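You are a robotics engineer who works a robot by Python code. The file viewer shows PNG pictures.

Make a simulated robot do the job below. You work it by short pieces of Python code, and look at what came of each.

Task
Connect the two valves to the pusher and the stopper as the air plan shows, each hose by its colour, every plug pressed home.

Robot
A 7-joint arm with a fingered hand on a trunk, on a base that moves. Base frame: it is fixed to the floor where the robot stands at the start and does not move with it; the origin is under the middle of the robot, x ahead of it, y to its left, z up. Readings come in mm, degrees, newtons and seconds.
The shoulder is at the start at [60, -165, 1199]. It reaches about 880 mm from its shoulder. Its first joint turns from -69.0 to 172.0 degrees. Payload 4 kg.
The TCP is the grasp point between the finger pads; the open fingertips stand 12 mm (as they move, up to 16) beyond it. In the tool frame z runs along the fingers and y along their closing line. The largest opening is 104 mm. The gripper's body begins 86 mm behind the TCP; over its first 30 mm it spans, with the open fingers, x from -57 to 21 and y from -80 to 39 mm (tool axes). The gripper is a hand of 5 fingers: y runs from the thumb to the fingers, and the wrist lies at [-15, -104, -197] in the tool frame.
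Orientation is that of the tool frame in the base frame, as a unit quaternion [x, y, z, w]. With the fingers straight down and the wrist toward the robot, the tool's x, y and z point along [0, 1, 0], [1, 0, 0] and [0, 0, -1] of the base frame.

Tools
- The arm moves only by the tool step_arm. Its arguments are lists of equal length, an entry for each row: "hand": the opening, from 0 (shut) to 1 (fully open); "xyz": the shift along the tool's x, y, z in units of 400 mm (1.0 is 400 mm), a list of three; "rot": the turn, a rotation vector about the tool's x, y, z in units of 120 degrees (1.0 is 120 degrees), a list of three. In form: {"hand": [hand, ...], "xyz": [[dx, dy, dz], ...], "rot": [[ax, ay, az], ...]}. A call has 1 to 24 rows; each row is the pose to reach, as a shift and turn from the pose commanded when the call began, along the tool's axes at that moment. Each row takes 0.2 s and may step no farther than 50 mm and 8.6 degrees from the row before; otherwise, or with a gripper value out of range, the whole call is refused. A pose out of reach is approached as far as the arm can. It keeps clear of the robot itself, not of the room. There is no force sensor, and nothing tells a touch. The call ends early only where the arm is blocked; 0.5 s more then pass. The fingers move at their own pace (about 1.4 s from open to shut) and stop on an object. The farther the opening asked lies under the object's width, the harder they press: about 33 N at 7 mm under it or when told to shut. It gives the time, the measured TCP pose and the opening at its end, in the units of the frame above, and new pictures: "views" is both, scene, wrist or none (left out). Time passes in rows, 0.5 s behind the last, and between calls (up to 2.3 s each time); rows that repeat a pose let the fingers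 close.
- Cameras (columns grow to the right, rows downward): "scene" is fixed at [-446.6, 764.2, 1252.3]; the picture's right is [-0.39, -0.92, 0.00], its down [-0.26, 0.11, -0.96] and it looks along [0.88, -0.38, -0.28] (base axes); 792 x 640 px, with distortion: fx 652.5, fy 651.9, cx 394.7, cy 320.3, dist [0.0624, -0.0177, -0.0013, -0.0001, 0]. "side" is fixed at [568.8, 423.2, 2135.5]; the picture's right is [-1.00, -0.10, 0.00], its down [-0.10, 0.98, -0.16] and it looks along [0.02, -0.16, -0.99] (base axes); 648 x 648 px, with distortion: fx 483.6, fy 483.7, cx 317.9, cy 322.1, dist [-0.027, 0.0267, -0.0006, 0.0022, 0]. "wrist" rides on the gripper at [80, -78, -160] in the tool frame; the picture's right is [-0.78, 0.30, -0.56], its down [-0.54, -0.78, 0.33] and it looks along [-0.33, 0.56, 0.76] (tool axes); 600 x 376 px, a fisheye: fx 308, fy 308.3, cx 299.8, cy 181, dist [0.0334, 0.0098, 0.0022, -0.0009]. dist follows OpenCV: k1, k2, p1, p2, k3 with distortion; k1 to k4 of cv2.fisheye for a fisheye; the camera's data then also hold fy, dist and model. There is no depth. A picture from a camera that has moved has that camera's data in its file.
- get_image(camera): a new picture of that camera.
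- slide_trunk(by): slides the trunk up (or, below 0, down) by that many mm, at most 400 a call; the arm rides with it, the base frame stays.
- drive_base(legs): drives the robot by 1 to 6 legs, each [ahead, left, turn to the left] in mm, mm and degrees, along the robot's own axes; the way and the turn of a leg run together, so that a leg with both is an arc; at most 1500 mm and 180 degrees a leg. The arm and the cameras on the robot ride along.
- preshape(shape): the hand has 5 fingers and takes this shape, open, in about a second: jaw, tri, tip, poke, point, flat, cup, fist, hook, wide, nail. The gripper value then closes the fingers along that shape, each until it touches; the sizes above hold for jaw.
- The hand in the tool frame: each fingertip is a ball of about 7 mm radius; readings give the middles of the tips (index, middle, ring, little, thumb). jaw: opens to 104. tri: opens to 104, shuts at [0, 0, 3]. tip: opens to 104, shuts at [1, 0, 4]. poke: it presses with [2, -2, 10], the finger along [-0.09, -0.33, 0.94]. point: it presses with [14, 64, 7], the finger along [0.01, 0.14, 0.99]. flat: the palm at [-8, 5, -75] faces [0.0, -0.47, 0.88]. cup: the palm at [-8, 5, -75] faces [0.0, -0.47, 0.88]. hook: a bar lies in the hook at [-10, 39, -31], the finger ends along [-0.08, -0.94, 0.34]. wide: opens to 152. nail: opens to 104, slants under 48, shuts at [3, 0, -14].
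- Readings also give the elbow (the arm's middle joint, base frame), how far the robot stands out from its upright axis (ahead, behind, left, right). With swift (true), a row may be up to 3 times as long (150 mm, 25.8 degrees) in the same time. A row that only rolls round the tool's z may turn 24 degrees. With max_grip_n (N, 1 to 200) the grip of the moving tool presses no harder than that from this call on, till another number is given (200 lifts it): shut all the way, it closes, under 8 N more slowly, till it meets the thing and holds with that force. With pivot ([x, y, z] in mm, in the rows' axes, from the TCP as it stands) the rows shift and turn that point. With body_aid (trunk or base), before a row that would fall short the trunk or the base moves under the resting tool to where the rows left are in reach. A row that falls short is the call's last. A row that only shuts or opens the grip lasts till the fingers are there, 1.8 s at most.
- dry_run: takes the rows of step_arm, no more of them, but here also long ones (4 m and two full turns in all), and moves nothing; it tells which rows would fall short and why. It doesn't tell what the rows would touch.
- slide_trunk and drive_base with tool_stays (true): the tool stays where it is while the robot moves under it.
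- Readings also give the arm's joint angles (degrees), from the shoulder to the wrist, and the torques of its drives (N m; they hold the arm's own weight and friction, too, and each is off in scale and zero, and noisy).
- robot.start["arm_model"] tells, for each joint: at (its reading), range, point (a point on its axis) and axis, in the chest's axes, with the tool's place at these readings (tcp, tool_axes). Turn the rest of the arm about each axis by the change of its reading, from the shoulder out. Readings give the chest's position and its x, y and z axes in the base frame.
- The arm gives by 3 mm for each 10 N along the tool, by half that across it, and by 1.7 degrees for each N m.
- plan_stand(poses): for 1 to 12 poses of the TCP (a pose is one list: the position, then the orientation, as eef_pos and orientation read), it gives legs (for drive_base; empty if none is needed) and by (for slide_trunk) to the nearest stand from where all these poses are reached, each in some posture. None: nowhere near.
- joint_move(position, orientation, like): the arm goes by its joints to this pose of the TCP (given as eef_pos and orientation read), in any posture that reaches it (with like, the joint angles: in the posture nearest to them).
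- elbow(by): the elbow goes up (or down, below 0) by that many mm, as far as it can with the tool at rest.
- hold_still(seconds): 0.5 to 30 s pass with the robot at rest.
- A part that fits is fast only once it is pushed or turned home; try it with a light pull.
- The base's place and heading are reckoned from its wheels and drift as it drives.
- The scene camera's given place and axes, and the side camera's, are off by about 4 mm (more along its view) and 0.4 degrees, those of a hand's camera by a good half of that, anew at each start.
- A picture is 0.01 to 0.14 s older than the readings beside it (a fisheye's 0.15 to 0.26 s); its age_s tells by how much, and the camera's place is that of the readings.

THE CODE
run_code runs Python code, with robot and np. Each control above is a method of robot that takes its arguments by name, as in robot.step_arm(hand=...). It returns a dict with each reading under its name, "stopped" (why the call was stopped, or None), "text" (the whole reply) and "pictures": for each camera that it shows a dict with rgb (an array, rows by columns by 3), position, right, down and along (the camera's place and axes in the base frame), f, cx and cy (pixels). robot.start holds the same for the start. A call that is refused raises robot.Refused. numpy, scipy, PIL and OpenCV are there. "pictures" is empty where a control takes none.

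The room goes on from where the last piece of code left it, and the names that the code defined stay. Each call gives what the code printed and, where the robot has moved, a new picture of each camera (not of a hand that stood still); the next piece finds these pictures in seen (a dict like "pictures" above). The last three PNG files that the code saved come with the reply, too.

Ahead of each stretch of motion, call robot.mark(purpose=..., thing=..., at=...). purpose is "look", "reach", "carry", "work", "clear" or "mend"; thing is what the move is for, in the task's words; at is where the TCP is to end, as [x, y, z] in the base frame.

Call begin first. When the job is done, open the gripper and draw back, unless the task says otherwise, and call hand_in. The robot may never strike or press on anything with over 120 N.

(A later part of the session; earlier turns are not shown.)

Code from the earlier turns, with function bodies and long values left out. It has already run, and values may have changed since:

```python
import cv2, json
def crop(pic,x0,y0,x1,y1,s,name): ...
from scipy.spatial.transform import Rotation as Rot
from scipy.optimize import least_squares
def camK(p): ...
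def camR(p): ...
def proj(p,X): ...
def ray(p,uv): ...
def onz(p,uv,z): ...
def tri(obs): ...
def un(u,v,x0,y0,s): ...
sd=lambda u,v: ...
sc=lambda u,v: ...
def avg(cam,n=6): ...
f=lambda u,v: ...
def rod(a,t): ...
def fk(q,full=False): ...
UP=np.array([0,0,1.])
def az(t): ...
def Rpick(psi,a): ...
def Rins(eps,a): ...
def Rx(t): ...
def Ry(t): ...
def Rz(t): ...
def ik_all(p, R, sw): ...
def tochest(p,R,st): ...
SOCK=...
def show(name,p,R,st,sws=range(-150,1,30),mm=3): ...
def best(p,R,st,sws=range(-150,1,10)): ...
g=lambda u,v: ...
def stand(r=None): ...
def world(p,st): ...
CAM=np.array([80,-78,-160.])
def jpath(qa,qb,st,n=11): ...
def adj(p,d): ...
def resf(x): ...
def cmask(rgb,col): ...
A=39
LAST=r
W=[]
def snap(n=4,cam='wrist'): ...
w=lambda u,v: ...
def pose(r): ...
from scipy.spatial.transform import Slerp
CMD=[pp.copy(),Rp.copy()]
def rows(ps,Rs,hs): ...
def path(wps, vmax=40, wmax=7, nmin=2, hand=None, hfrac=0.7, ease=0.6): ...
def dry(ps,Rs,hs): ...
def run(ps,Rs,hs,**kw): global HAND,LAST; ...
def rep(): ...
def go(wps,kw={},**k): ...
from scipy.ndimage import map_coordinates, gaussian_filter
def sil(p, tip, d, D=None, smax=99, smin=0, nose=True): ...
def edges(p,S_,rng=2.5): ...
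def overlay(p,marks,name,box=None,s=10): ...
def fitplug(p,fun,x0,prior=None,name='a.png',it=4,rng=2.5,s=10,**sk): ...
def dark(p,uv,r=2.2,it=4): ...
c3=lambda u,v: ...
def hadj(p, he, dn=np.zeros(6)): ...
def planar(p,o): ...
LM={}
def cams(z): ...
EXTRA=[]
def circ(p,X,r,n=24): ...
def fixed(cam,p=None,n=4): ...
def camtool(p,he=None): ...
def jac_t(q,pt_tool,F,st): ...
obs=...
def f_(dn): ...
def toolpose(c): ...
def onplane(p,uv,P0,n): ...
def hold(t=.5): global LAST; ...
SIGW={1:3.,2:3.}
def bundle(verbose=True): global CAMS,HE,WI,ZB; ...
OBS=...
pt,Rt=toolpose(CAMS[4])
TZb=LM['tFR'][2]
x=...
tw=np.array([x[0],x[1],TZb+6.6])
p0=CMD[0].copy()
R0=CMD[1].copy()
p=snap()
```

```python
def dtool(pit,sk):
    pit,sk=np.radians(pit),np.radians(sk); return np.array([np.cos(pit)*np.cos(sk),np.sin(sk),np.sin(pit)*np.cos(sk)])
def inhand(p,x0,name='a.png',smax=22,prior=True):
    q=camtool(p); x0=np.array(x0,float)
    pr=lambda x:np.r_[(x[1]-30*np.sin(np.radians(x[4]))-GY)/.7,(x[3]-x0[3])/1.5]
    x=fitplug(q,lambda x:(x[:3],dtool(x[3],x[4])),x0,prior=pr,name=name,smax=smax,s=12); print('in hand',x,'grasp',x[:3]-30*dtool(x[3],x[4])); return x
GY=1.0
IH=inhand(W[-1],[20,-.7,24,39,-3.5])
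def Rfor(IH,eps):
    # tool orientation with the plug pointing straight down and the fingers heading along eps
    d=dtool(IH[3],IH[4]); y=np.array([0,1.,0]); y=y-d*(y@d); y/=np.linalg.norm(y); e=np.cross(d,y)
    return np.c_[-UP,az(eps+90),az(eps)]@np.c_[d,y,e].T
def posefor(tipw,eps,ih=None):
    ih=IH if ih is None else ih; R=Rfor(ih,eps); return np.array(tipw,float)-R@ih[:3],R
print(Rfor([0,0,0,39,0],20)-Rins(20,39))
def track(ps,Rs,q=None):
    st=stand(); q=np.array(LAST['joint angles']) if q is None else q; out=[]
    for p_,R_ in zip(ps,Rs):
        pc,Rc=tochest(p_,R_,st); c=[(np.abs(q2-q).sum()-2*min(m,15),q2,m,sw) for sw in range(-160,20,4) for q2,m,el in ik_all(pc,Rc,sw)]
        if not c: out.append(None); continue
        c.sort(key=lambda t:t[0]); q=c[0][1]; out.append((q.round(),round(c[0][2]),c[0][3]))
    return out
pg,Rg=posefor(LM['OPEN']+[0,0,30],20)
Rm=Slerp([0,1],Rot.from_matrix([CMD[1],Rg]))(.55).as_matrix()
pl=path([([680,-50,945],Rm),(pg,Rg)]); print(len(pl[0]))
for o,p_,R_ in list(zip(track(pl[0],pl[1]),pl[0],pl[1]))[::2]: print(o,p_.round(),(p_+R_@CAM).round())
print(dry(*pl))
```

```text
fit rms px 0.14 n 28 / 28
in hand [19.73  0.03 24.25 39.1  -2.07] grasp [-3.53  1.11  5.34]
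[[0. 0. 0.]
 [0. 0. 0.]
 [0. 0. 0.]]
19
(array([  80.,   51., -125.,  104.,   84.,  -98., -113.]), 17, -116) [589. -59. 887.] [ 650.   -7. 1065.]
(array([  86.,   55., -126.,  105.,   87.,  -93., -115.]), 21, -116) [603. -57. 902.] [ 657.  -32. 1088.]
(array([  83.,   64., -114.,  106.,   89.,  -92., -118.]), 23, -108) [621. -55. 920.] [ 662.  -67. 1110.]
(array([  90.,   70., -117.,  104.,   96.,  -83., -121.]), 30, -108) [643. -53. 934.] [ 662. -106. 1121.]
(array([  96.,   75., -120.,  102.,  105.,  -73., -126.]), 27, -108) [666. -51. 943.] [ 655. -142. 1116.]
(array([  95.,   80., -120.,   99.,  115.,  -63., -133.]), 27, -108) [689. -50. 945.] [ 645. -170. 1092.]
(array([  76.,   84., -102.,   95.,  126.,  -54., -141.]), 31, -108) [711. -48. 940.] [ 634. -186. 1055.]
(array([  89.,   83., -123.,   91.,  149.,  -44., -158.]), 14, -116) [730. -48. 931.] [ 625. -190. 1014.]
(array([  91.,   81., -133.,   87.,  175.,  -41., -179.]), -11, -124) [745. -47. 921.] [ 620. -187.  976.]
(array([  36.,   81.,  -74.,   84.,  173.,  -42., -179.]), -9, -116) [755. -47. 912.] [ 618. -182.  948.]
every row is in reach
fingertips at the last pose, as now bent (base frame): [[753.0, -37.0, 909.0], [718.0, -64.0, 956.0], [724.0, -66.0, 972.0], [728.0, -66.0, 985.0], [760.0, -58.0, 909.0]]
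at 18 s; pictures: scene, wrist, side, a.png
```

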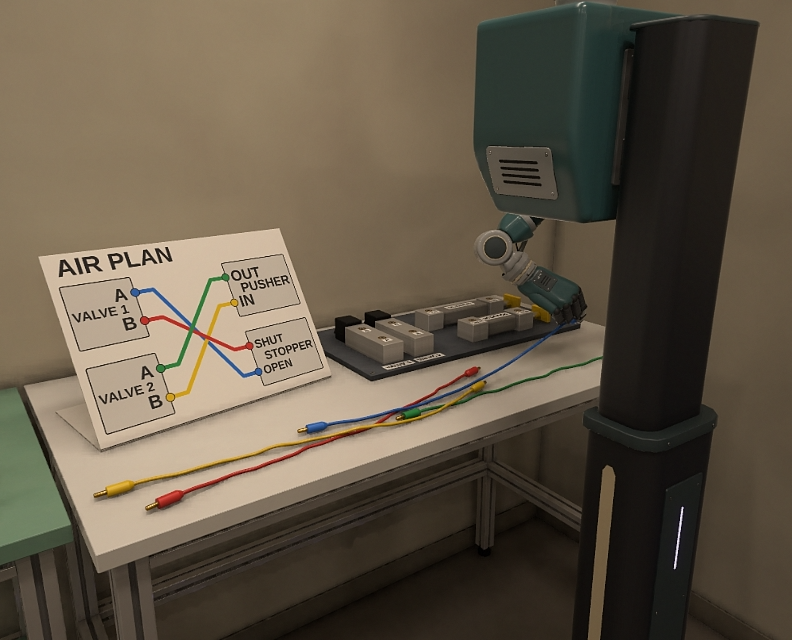

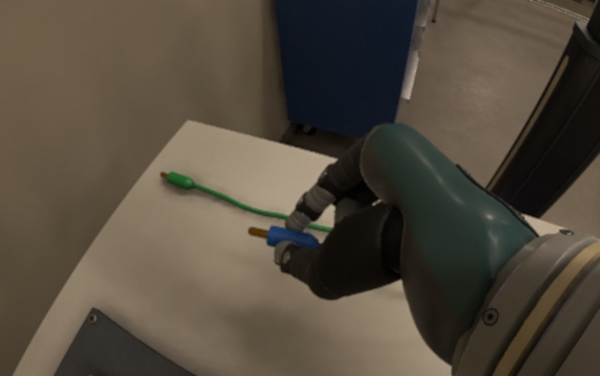

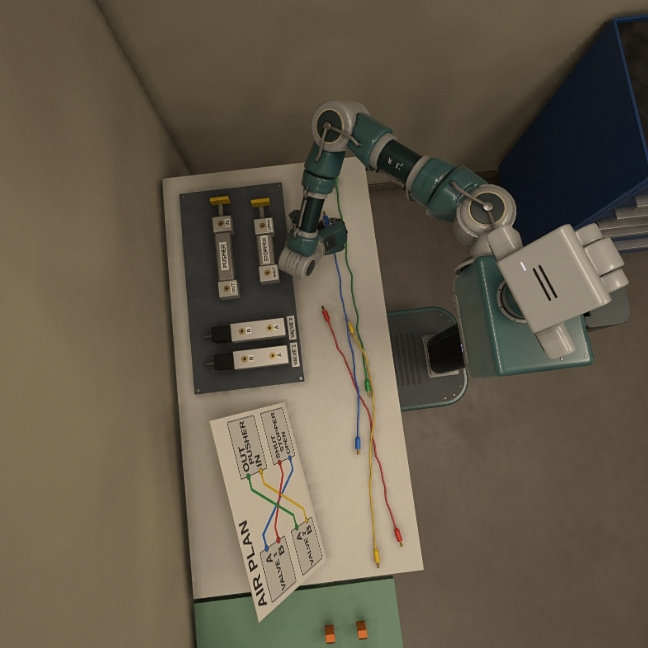

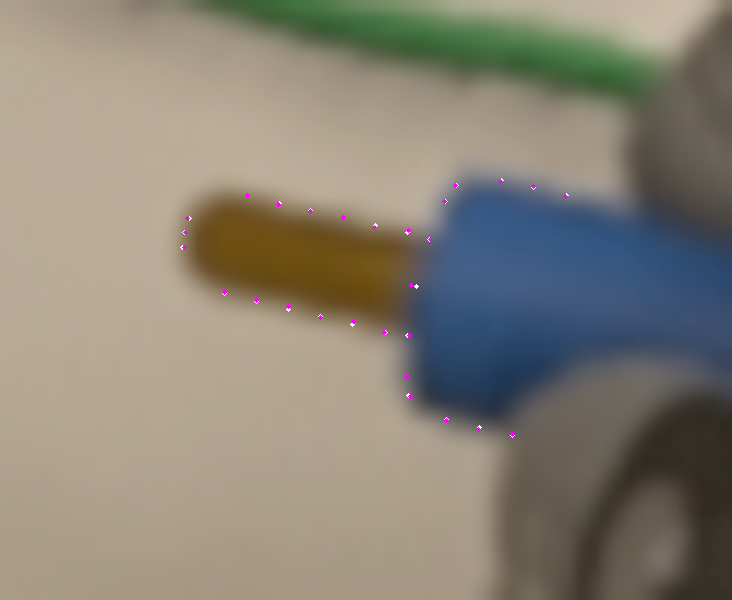

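```python
def settle(pl,n=1):
    ps,Rs,hs=pl; return np.concatenate([ps]+[ps[-1:]]*n),np.concatenate([Rs]+[Rs[-1:]]*n),np.concatenate([hs]+[hs[-1:]]*n)
EPS=8
pg,Rg=posefor(LM['OPEN']+[0,0,30],EPS)
Rm=Slerp([0,1],Rot.from_matrix([CMD[1],Rg]))(.55).as_matrix()
pl=settle(path([([680,-50,940],Rm),(pg,Rg)],ease=.8)); t=dry(*pl); print(len(pl[0]),t)
if t.startswith('every row'):
    run(*pl)
    p=snap(); crop(p,0,0,600,376,2.3,'a.png'); crop(p,170,170,330,290,8,'b.png'); sN=fixed('scene',n=8); crop(sN,480,250,580,340,10,'c.png')
```

```text
22 every row is in reach
fingertips at the last pose, as now bent (base frame): [[755.0, -36.0, 909.0], [715.0, -55.0, 956.0], [721.0, -58.0, 972.0], [725.0, -59.0, 985.0], [757.0, -58.0, 909.0]]
eef [754.1 -47.9 911.1] err [ 0.11 -1.92 -1.02] [-0.03  0.2  -0.29] w 2.2 tips [4.6, -14.1, -6.5] [-5.0, 12.7, -6.3] 
 q [-10.5, 78.7, -22.7, 93.7, 162.4, -27.1, -166.4] tq [6.04, 14.62, 7.59, 1.56, 0.61, -0.36, 0.01] chest z 1296.3
at 23 s; pictures: scene, wrist, side, a.png, b.png, c.png
```

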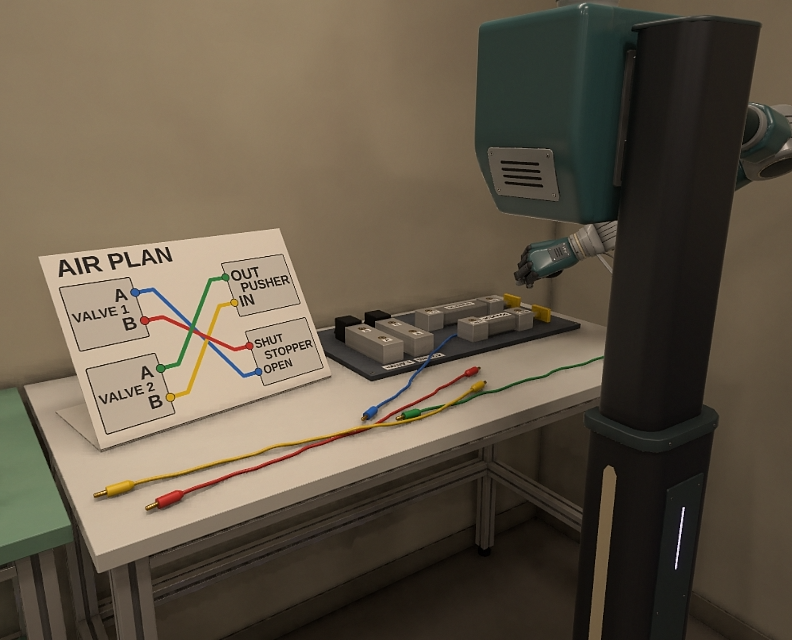

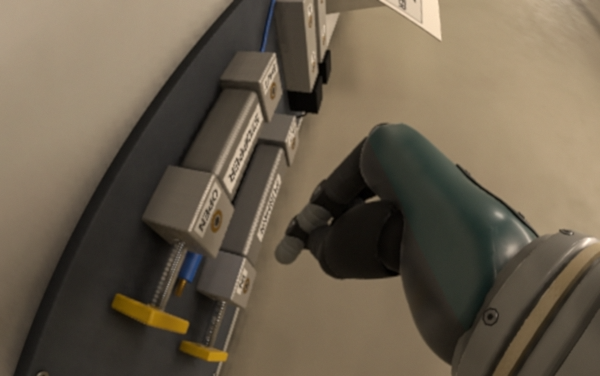

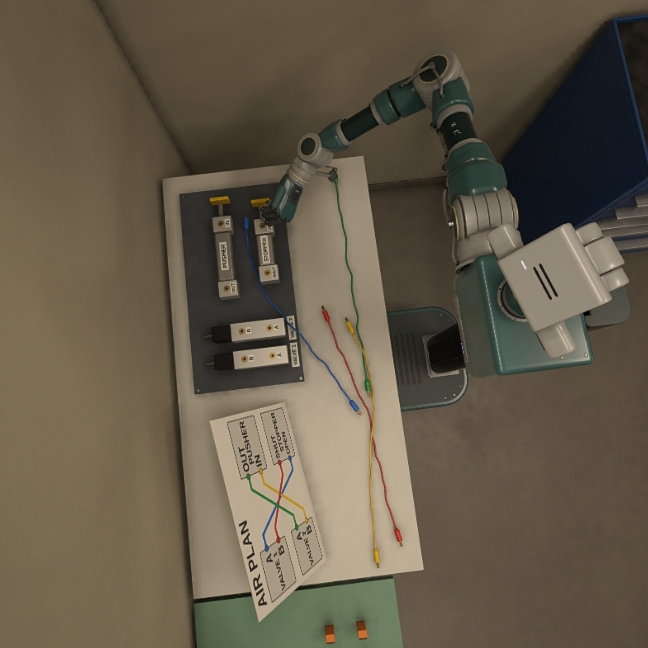

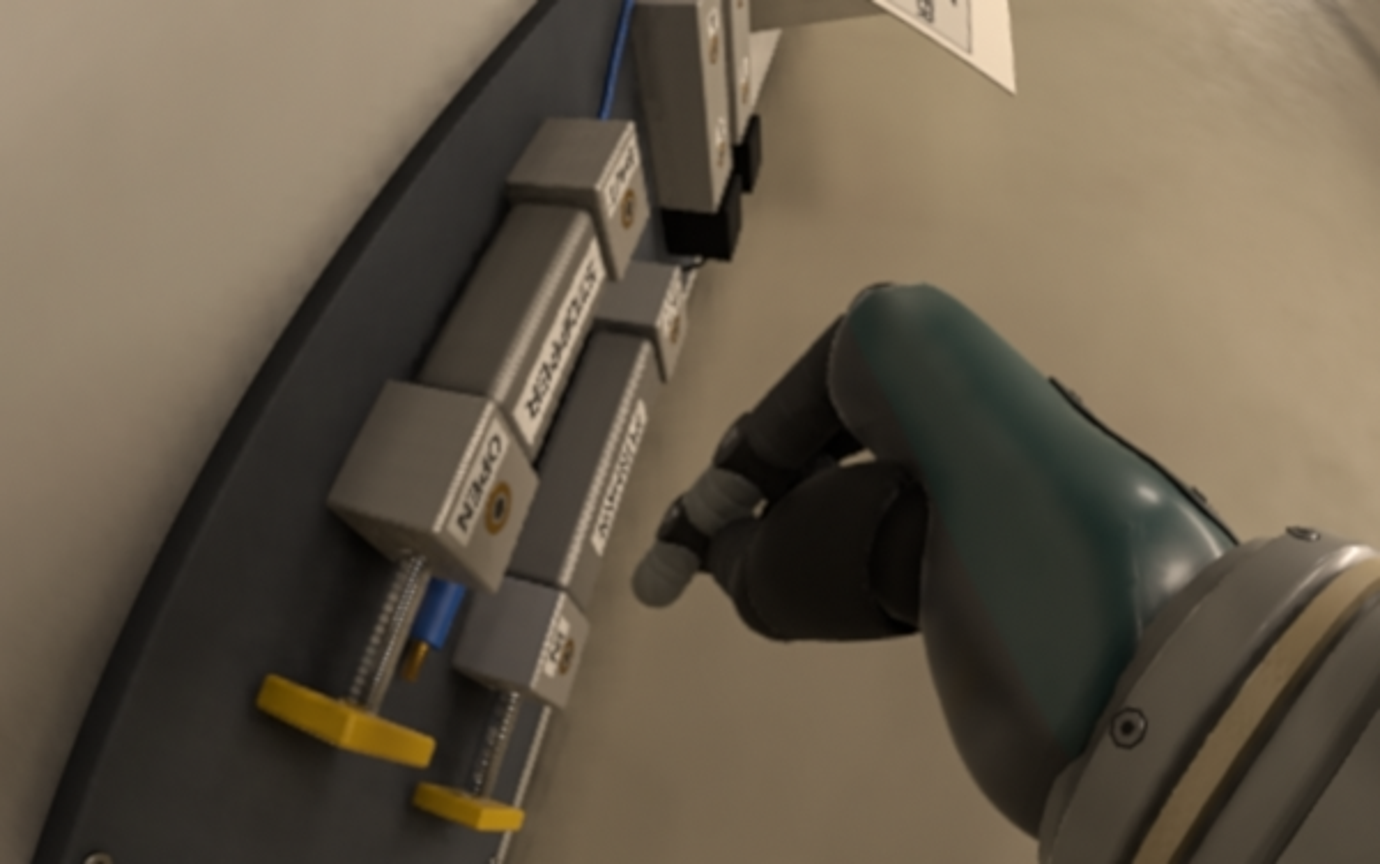

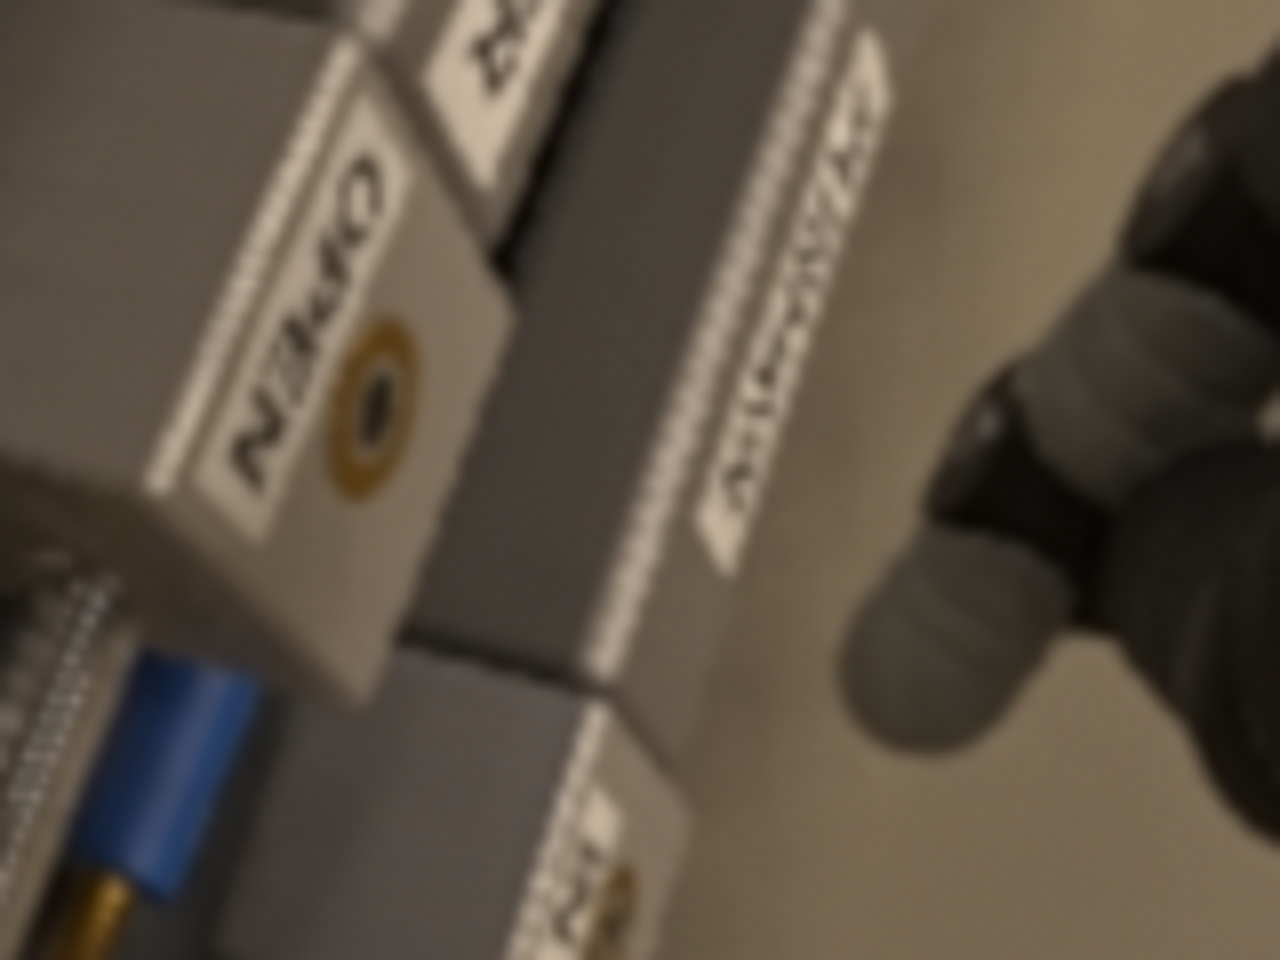

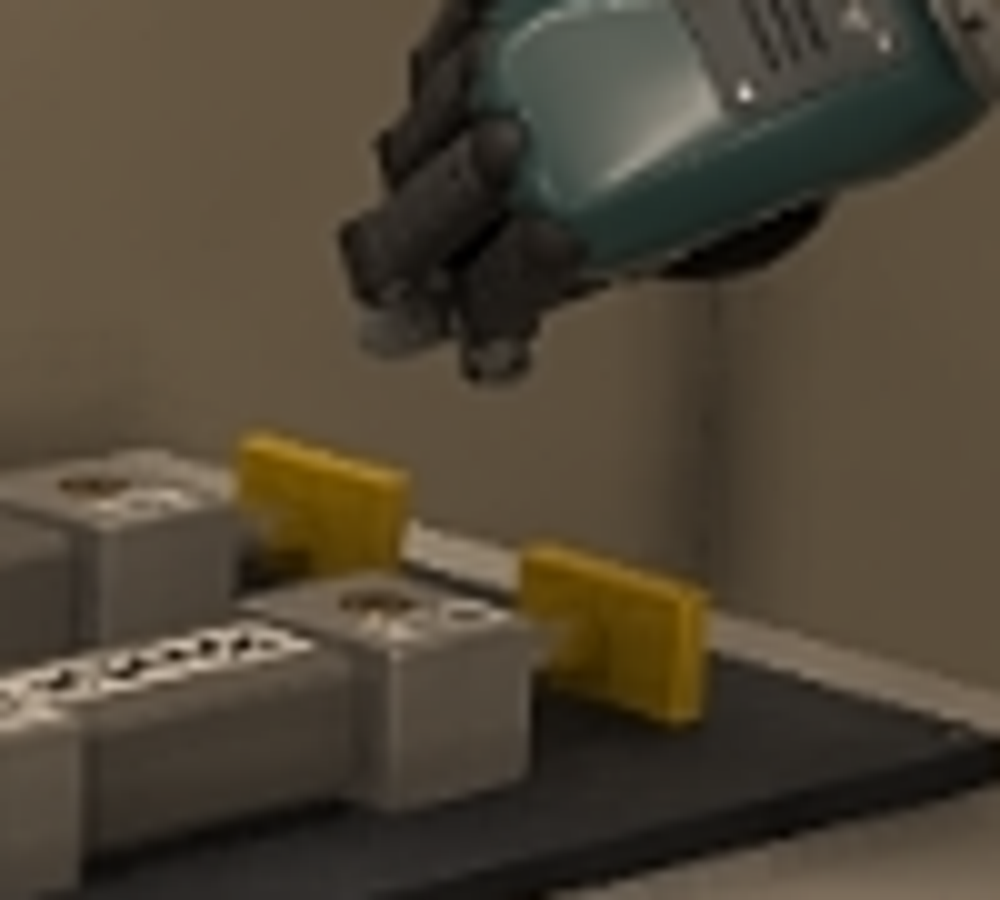

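```python
iW=len(W)-1; p=hadj(W[iW],HE); print(iW)
o2=[]
for k in SOCK:
    uv=proj(p,LM[k])[0]; o2.append(uv); print(k,uv)
overlay(p,[(np.array(o2),(255,0,0))],'a.png',box=(190,0,350,310),s=4)
sdN=fixed('side'); crop(sdN,190,180,400,430,5,'b.png')
crop(W[iW],195,195,240,245,20,'c.png')
```

```text
6
V1A [320.78  -3.34]
V1B [322.43  39.  ]
V2A [308.8   20.12]
V2B [311.88  65.84]
OUT [291.08 142.52]
IN [242.36 285.08]
SHUT [270.08  89.09]
OPEN [211.35 219.74]
at 23 s; pictures: a.png, b.png, c.png
```

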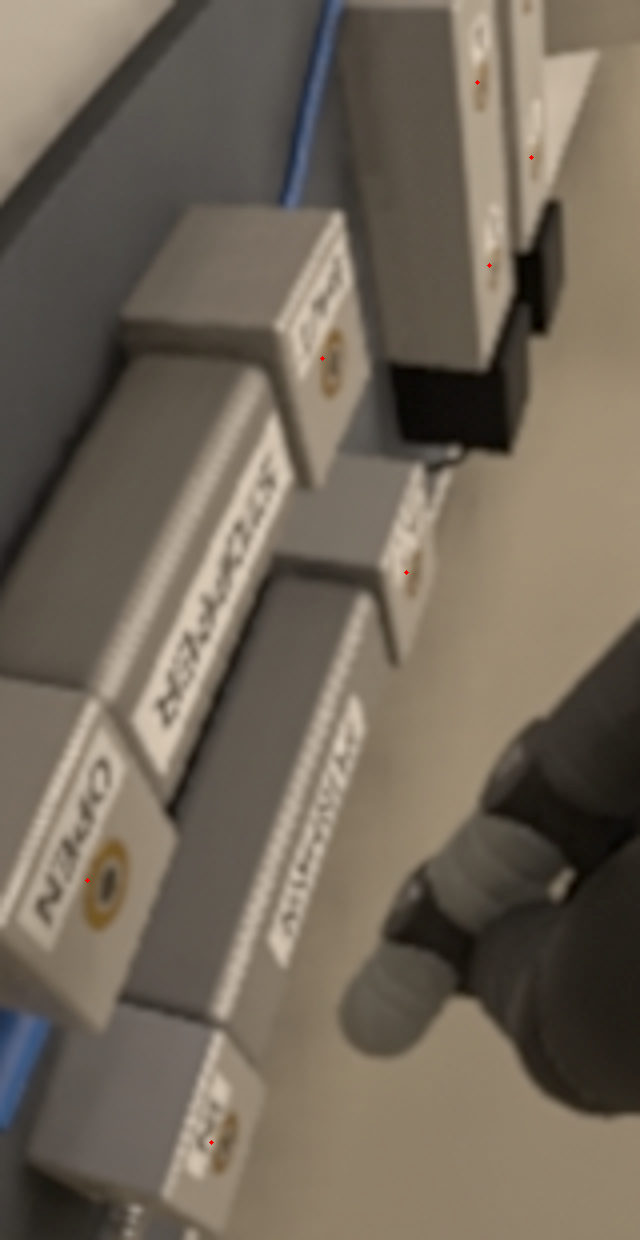

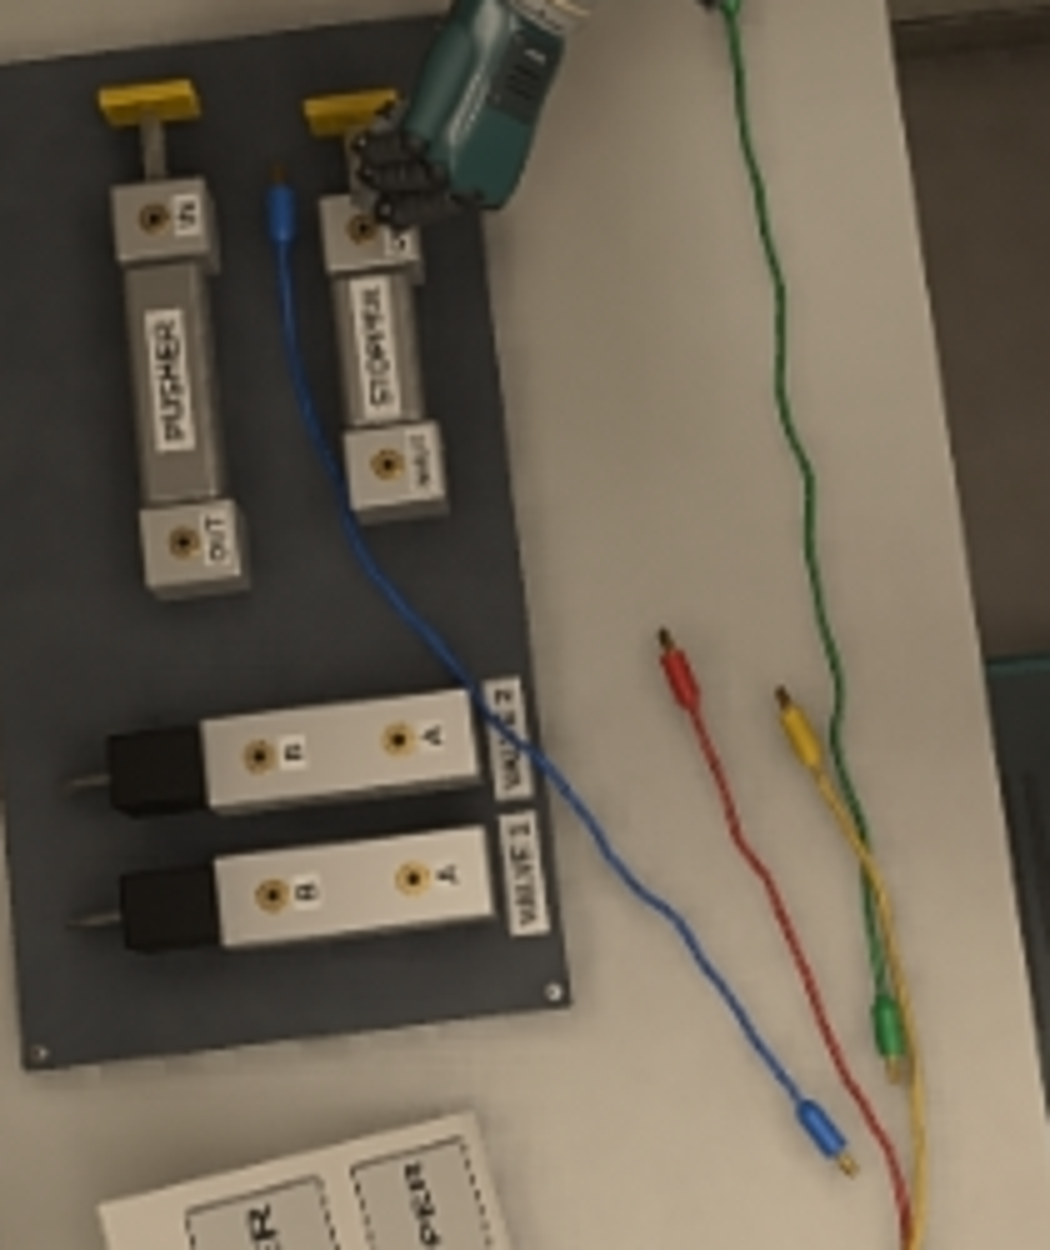

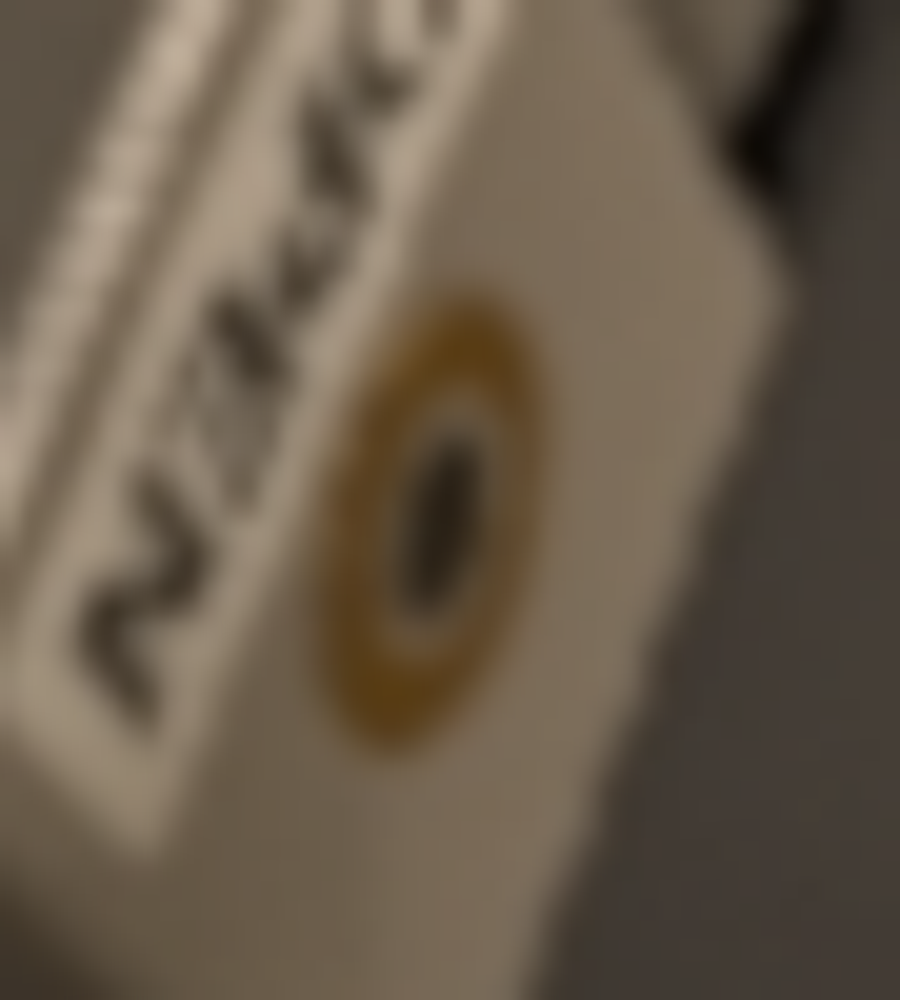

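```python
def ringfit(p,X,ro=7.6,ri=4.3,uv0=None,free=False,name=None):
    # fit a flat ring on a level plane; returns the pixel of its centre
    if uv0 is not None: X=onz(p,uv0,X[2])
    im=p['rgb'].astype(float); c=proj(p,X)[0]; ts=np.linspace(0,2*np.pi,40,endpoint=False); cs=np.c_[np.cos(ts),np.sin(ts),0*ts]
    e=proj(p,X+cs*(ro+2.0)); x0,y0=np.floor(e.min(0)-2).astype(int); x1,y1=np.ceil(e.max(0)+3).astype(int); x0=max(x0,0); y0=max(y0,0)
    sub=im[y0:y1,x0:x1]; ch=sub[...,0]-sub[...,2]*np.median(sub[...,0]/np.maximum(sub[...,2],1))
    U,V=np.meshgrid(np.arange(x0*4-1.5,(x0+sub.shape[1])*4-1.5)/4,np.arange(y0*4-1.5,(y0+sub.shape[0])*4-1.5)/4)
    uv=np.c_[U.ravel(),V.ravel()].reshape(-1,1,2)
    n=(cv2.fisheye.undistortPoints if p['model']=='fisheye' else cv2.undistortPoints)(uv,camK(p),np.array(p['dist'],float)).reshape(-1,2)
    d=np.c_[n,np.ones(len(n))]@camR(p); G=(p['position']+d*((X[2]-p['position'][2])/d[:,2])[:,None])[:,:2].reshape(*U.shape,2)
    def model(v):
        r=np.linalg.norm(G-X[:2]-v[:2],axis=2); m=1/(1+np.exp(np.clip((r-v[4])/.15,-50,50)))/(1+np.exp(np.clip((v[5]-r)/.15,-50,50)))
        m=gaussian_filter(m,4*abs(v[6])).reshape(sub.shape[0],4,sub.shape[1],4).mean((1,3)); return v[2]*m+v[3]
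    so=least_squares(lambda v:np.r_[(model(v)-ch).ravel(),(v[4]-ro)*(2 if free else 60),(v[5]-ri)*(2 if free else 60),(v[6]-1)*20],[0,0,ch.max(),0,ro,ri,1.],loss='soft_l1',f_scale=4)
    Xn=X+np.r_[so.x[:2],0]
    if free: print(so.x)
    if name: overlay(p,[(proj(p,Xn+cs*so.x[4]),(255,0,0)),(proj(p,Xn+cs*so.x[5]),(0,255,255)),(proj(p,Xn),(255,255,255))],name,s=16)
    return proj(p,Xn)[0]
p=hadj(W[6],HE)
uvO=ringfit(p,LM['OPEN'],uv0=un(438,525,195,195,20),free=True,name='a.png'); print(uvO,dark(p,uvO,2.5))
z4=lambda u,v:un(u,v,190,0,4)
OBS+=[(6,'OPEN',uvO,.2)]
for k,uv in [('SHUT',z4(332,363)),('IN',z4(225,1142)),('OUT',z4(414,572)),('V2A',z4(481,85)),('V2B',z4(494,265)),('V1B',z4(534,160))]:
    u=ringfit(p,LM[k],uv0=uv); print(k,u,np.array(uv)); OBS.append((6,k,u,.3 if k in('SHUT','IN') else .7))
for k in SOCK:
    u=ringfit(CAMS['side'],LM[k]); o=[o for o in OBS if o[0]=='side' and o[1]==k][0]; print(k,u-o[2])
OBS+=[(5,'bscrewFR',dark(W[5],(93,317.5)),.2)]
bundle()
sdN=fixed('side'); crop(sdN,335,385,385,435,18,'b.png'); sN=fixed('scene'); crop(sN,350,395,410,435,16,'c.png')
```

```text
[-0.26 -0.17 75.22 -6.39  8.44  5.09  1.33]
[216.25 220.73] [216.67 220.57]
SHUT [272.69  90.52] [272.62  90.38]
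IN [245.96 285.5 ] [245.88 285.12]
OUT [293.2  143.46] [293.12 142.62]
V2A [309.9   21.26] [309.88  20.88]
V2B [313.21  67.06] [313.12  65.88]
V1B [323.57  40.04] [323.12  39.62]
V1A [-0.03 -0.04]
V1B [0.04 0.09]
V2A [-0.02  0.04]
V2B [0.07 0.18]
OUT [0.15 0.28]
IN [0.08 0.07]
SHUT [0.01 0.09]
OPEN [-0.07  0.28]
fixed [-2.22  0.31 -2.62  0.02  0.12 -0.19  2.13  1.15  2.32  0.05  0.25  0.3  -2.63 -0.66 -0.09] 
HE [ 0.57  0.16 -0.02  0.08  0.12  0.23] [1.17 1.08 1.01 0.11 0.11 0.11]
noise [0, 1, 2, 4, 5, 6] [[ 0.39  0.14 -0.56  0.03  0.01  0.03]
 [-0.57 -2.39  0.39 -0.26  0.17  0.16]
 [-2.98  1.2   3.35  0.03  0.06 -0.03]
 [ 0.11  0.36 -0.26  0.04 -0.01  0.01]
 [-0.09 -0.4   0.27 -0.03 -0.02 -0.03]
 [-0.06 -0.01 -0.07  0.06  0.04 -0.01]]
IN [877.34 -38.4  854.01] [1.58 0.97 1.19]
OPEN [760.63 -43.33 853.97] [1.36 0.89 1.18]
OUT [837.76 142.84 853.93] [1.56 1.24 1.19]
SHUT [731.86  89.51 853.89] [1.35 1.12 1.18]
V1A [693.35 313.8  853.9 ] [1.76 1.55 1.19]
V1B [766.69 329.22 853.91] [1.75 1.57 1.2 ]
V2A [709.29 240.13 853.9 ] [1.58 1.41 1.19]
V2B [782.67 255.78 853.92] [1.64 1.42 1.2 ]
btip [588.32 -90.28 809.58] [1.16 0.98 1.4 ]
tFR [ 496.06 -304.17  803.01] [1.34 1.58 1.27]
at 23 s; pictures: a.png, b.png, c.png
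```

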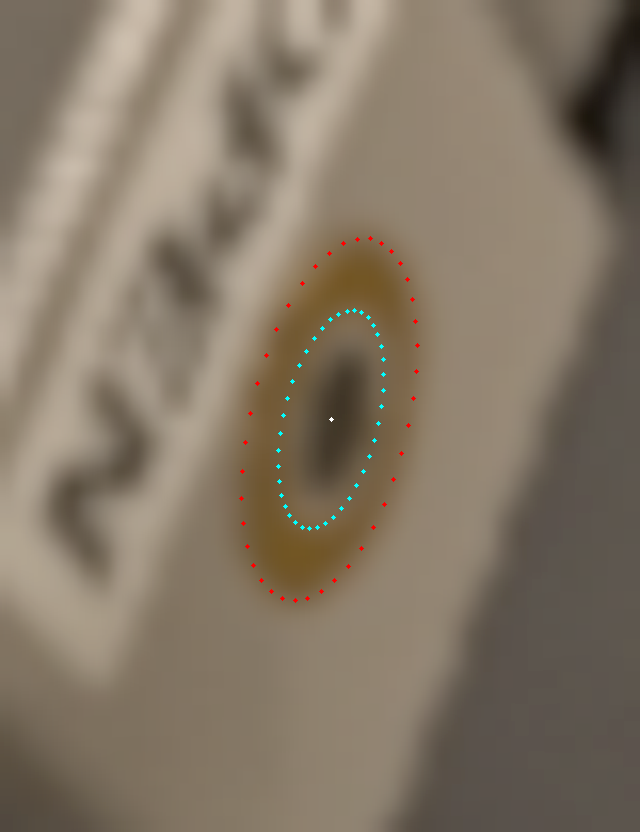

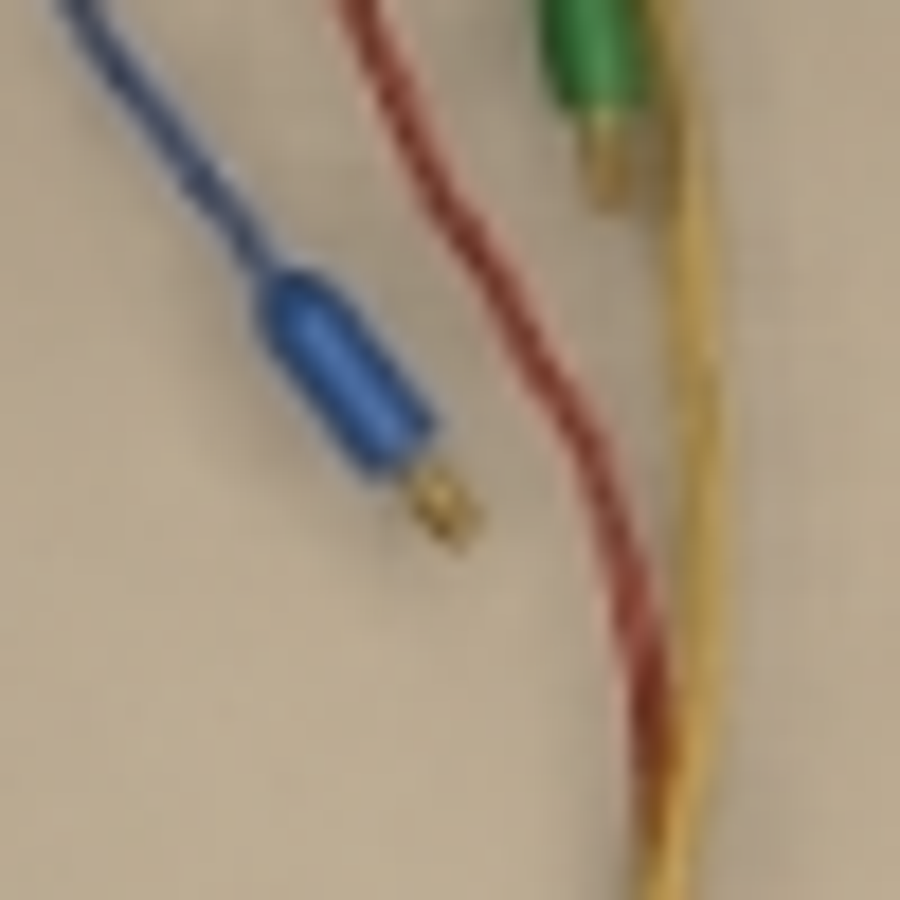

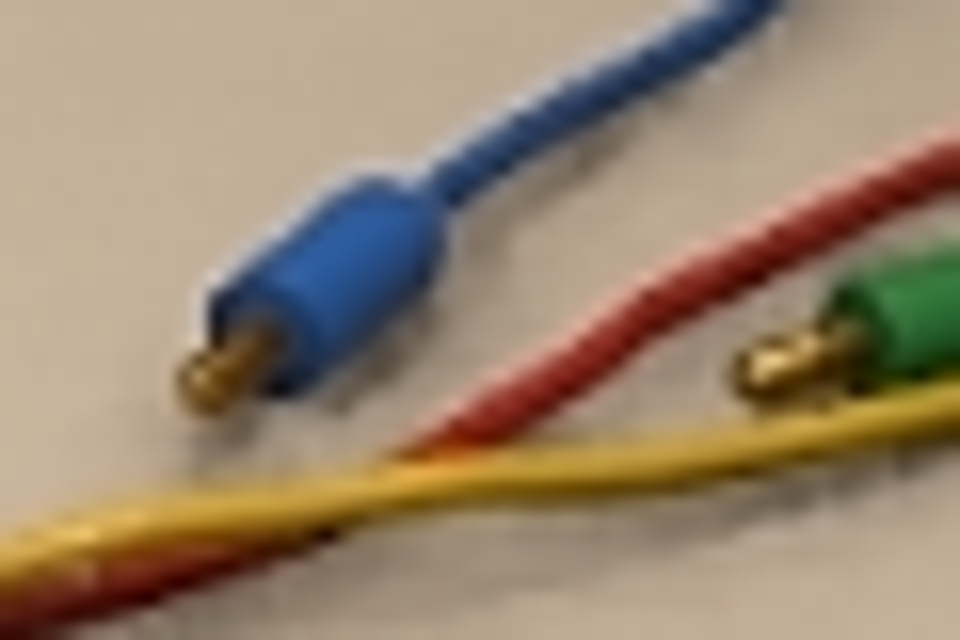

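```python
TZ=803.; PZ=TZ+6.6
def sideplug(pic,tipuv,rearuv,z=None,name=None):
    z=z or PZ; t=onz(pic,tipuv,z); r_=onz(pic,rearuv,z); ps=np.degrees(np.arctan2(*(t-r_)[1::-1]))
    x=fitplug(pic,lambda x:(np.array([x[0],x[1],z]),az(x[2])),[t[0],t[1],ps],name=name,rng=1.5 if pic['model']!='fisheye' else 2.5,s=14); print(t,ps,x); return x
xb=sideplug(sdN,un(465,540,335,385,18),un(275,275,335,385,18))
FT=np.array([.8,-.4,3.4]); FH=7.3
def pickpose(x,a=None,gr=30,z=None):
    R=Rpick(x[2],a or A); G=np.array([x[0],x[1],(z or TZ+FH)])-az(x[2])*gr; return G-R@FT,R
tgt,Rp=pickpose(xb); pre=tgt-Rp[:,2]*40+UP*3; print(tgt,pre)
print(best(pre,Rp,stand()),best(tgt,Rp,stand()))
sl=Slerp([0,1],Rot.from_matrix([CMD[1],Rp])); print(np.degrees(Rot.from_matrix(Rp@CMD[1].T).as_rotvec()))
pl=settle(path([([700,30,955],sl(.25).as_matrix()),([540,300,920],sl(.8).as_matrix()),(pre,Rp)],hand=.24,hfrac=.2,ease=.8)); print(len(pl[0]))
for o,p_,R_ in list(zip(track(pl[0],pl[1]),pl[0],pl[1]))[::2]: print(o,p_.round(),(p_+R_@CAM).round())
print(dry(*pl))
```

```text
fit rms px 0.28 n 54 / 54
[444.58 446.42 809.6 ] 130.87079488311187 [444.18 445.84 132.57]
[466.64 421.98 812.44] [483.67 403.44 846.52]
(np.float64(32.16494415087186), -90, array([  57.62,   32.77, -114.15,  111.84,   -3.42,  -25.68,  115.05])) (np.float64(38.0188101809494), -80, array([  47.98,   29.63, -108.23,  105.98,   -3.09,  -25.56,  108.14]))
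[ 29.66  87.74 -41.66]
20
(array([ -13.,   77.,  -18.,   95.,  156.,  -27., -159.]), 8, -104) [751. -42. 916.] [ 588. -143.  956.]
(array([ -20.,   80.,  -11.,  102.,  147.,  -23., -141.]), 17, -104) [736. -22. 933.] [ 574. -117.  987.]
(array([ -20.,   86.,  -13.,  110.,  141.,  -18., -119.]), 23, -108) [713.  11. 952.] [ 554.  -74. 1027.]
(array([-10.,  82., -18., 118., 102., -20., -68.]), 26, -100) [679.  63. 954.] [ 530.  -13. 1055.]
(array([ -6.,  67., -18., 125.,  73., -37., -30.]), 19, -80) [634. 136. 948.] [ 505.   66. 1076.]
(array([ -3.,  47., -20., 129.,  58., -54., -10.]), 15, -56) [587. 217. 937.] [ 482.  149. 1087.]
(array([ -3.,  31., -24., 128.,  48., -64.,   2.]), 16, -36) [546. 289. 923.] [ 468.  219. 1087.]
(array([ -6.,  19., -27., 123.,  42., -65.,   6.]), 21, -20) [515. 345. 897.] [ 460.  270. 1069.]
(array([ -9.,  11., -28., 116.,  39., -63.,   5.]), 28, -8) [494. 384. 865.] [ 454.  305. 1039.]
(array([-10.,   9., -29., 112.,  38., -60.,   6.]), 32, -4) [484. 403. 847.] [ 452.  322. 1021.]
every row is in reach
fingertips at the last pose, as now bent (base frame): [[473.0, 393.0, 854.0], [513.0, 373.0, 884.0], [522.0, 356.0, 881.0], [529.0, 346.0, 878.0], [498.0, 407.0, 848.0]]
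at 23 s; pictures: scene, wrist, side
```

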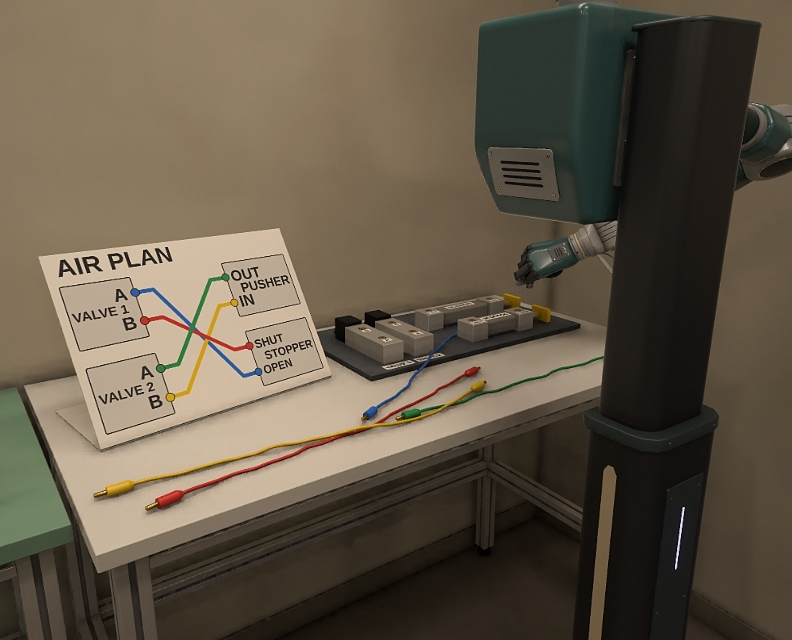

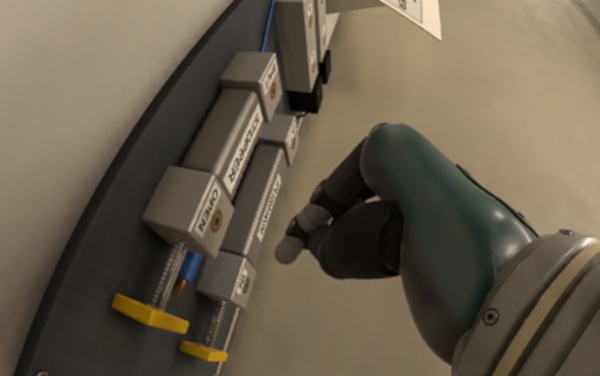

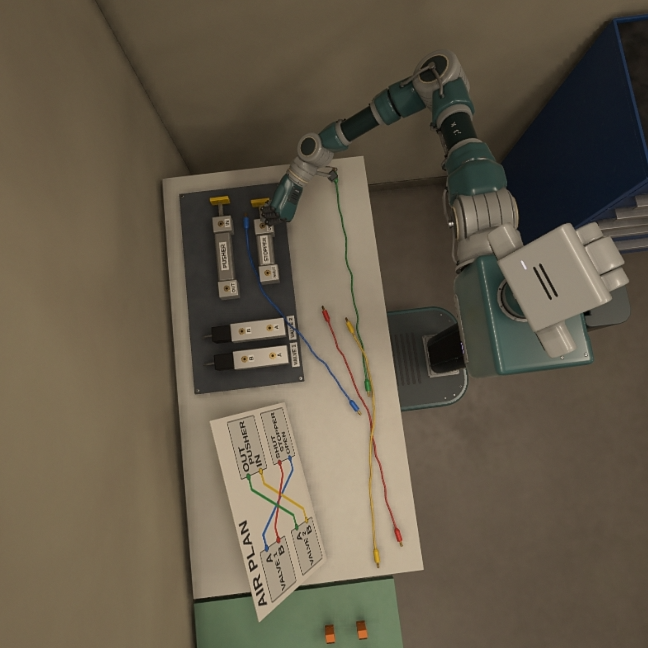

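```python
robot.mark(purpose="mend",thing="blue hose's other plug",at=tgt.tolist())
run(*pl,max_grip_n=12)
p=snap(); crop(p,200,180,360,320,7,'a.png')
```

```text
eef [482.8 404.6 845.9] err [-0.87  1.16 -0.62] [ 0.1   0.   -0.01] w 22.0 tips [-0.7, 19.4, 4.0] [0.3, -19.4, 3.1] 
 q [2.4, 24.8, -47.2, 111.7, 39.7, -46.3, 25.9] tq [5.51, 0.57, 3.16, 7.53, 0.29, 0.78, 0.0] chest z 1298.2
at 28 s; pictures: scene, wrist, side, a.png
```

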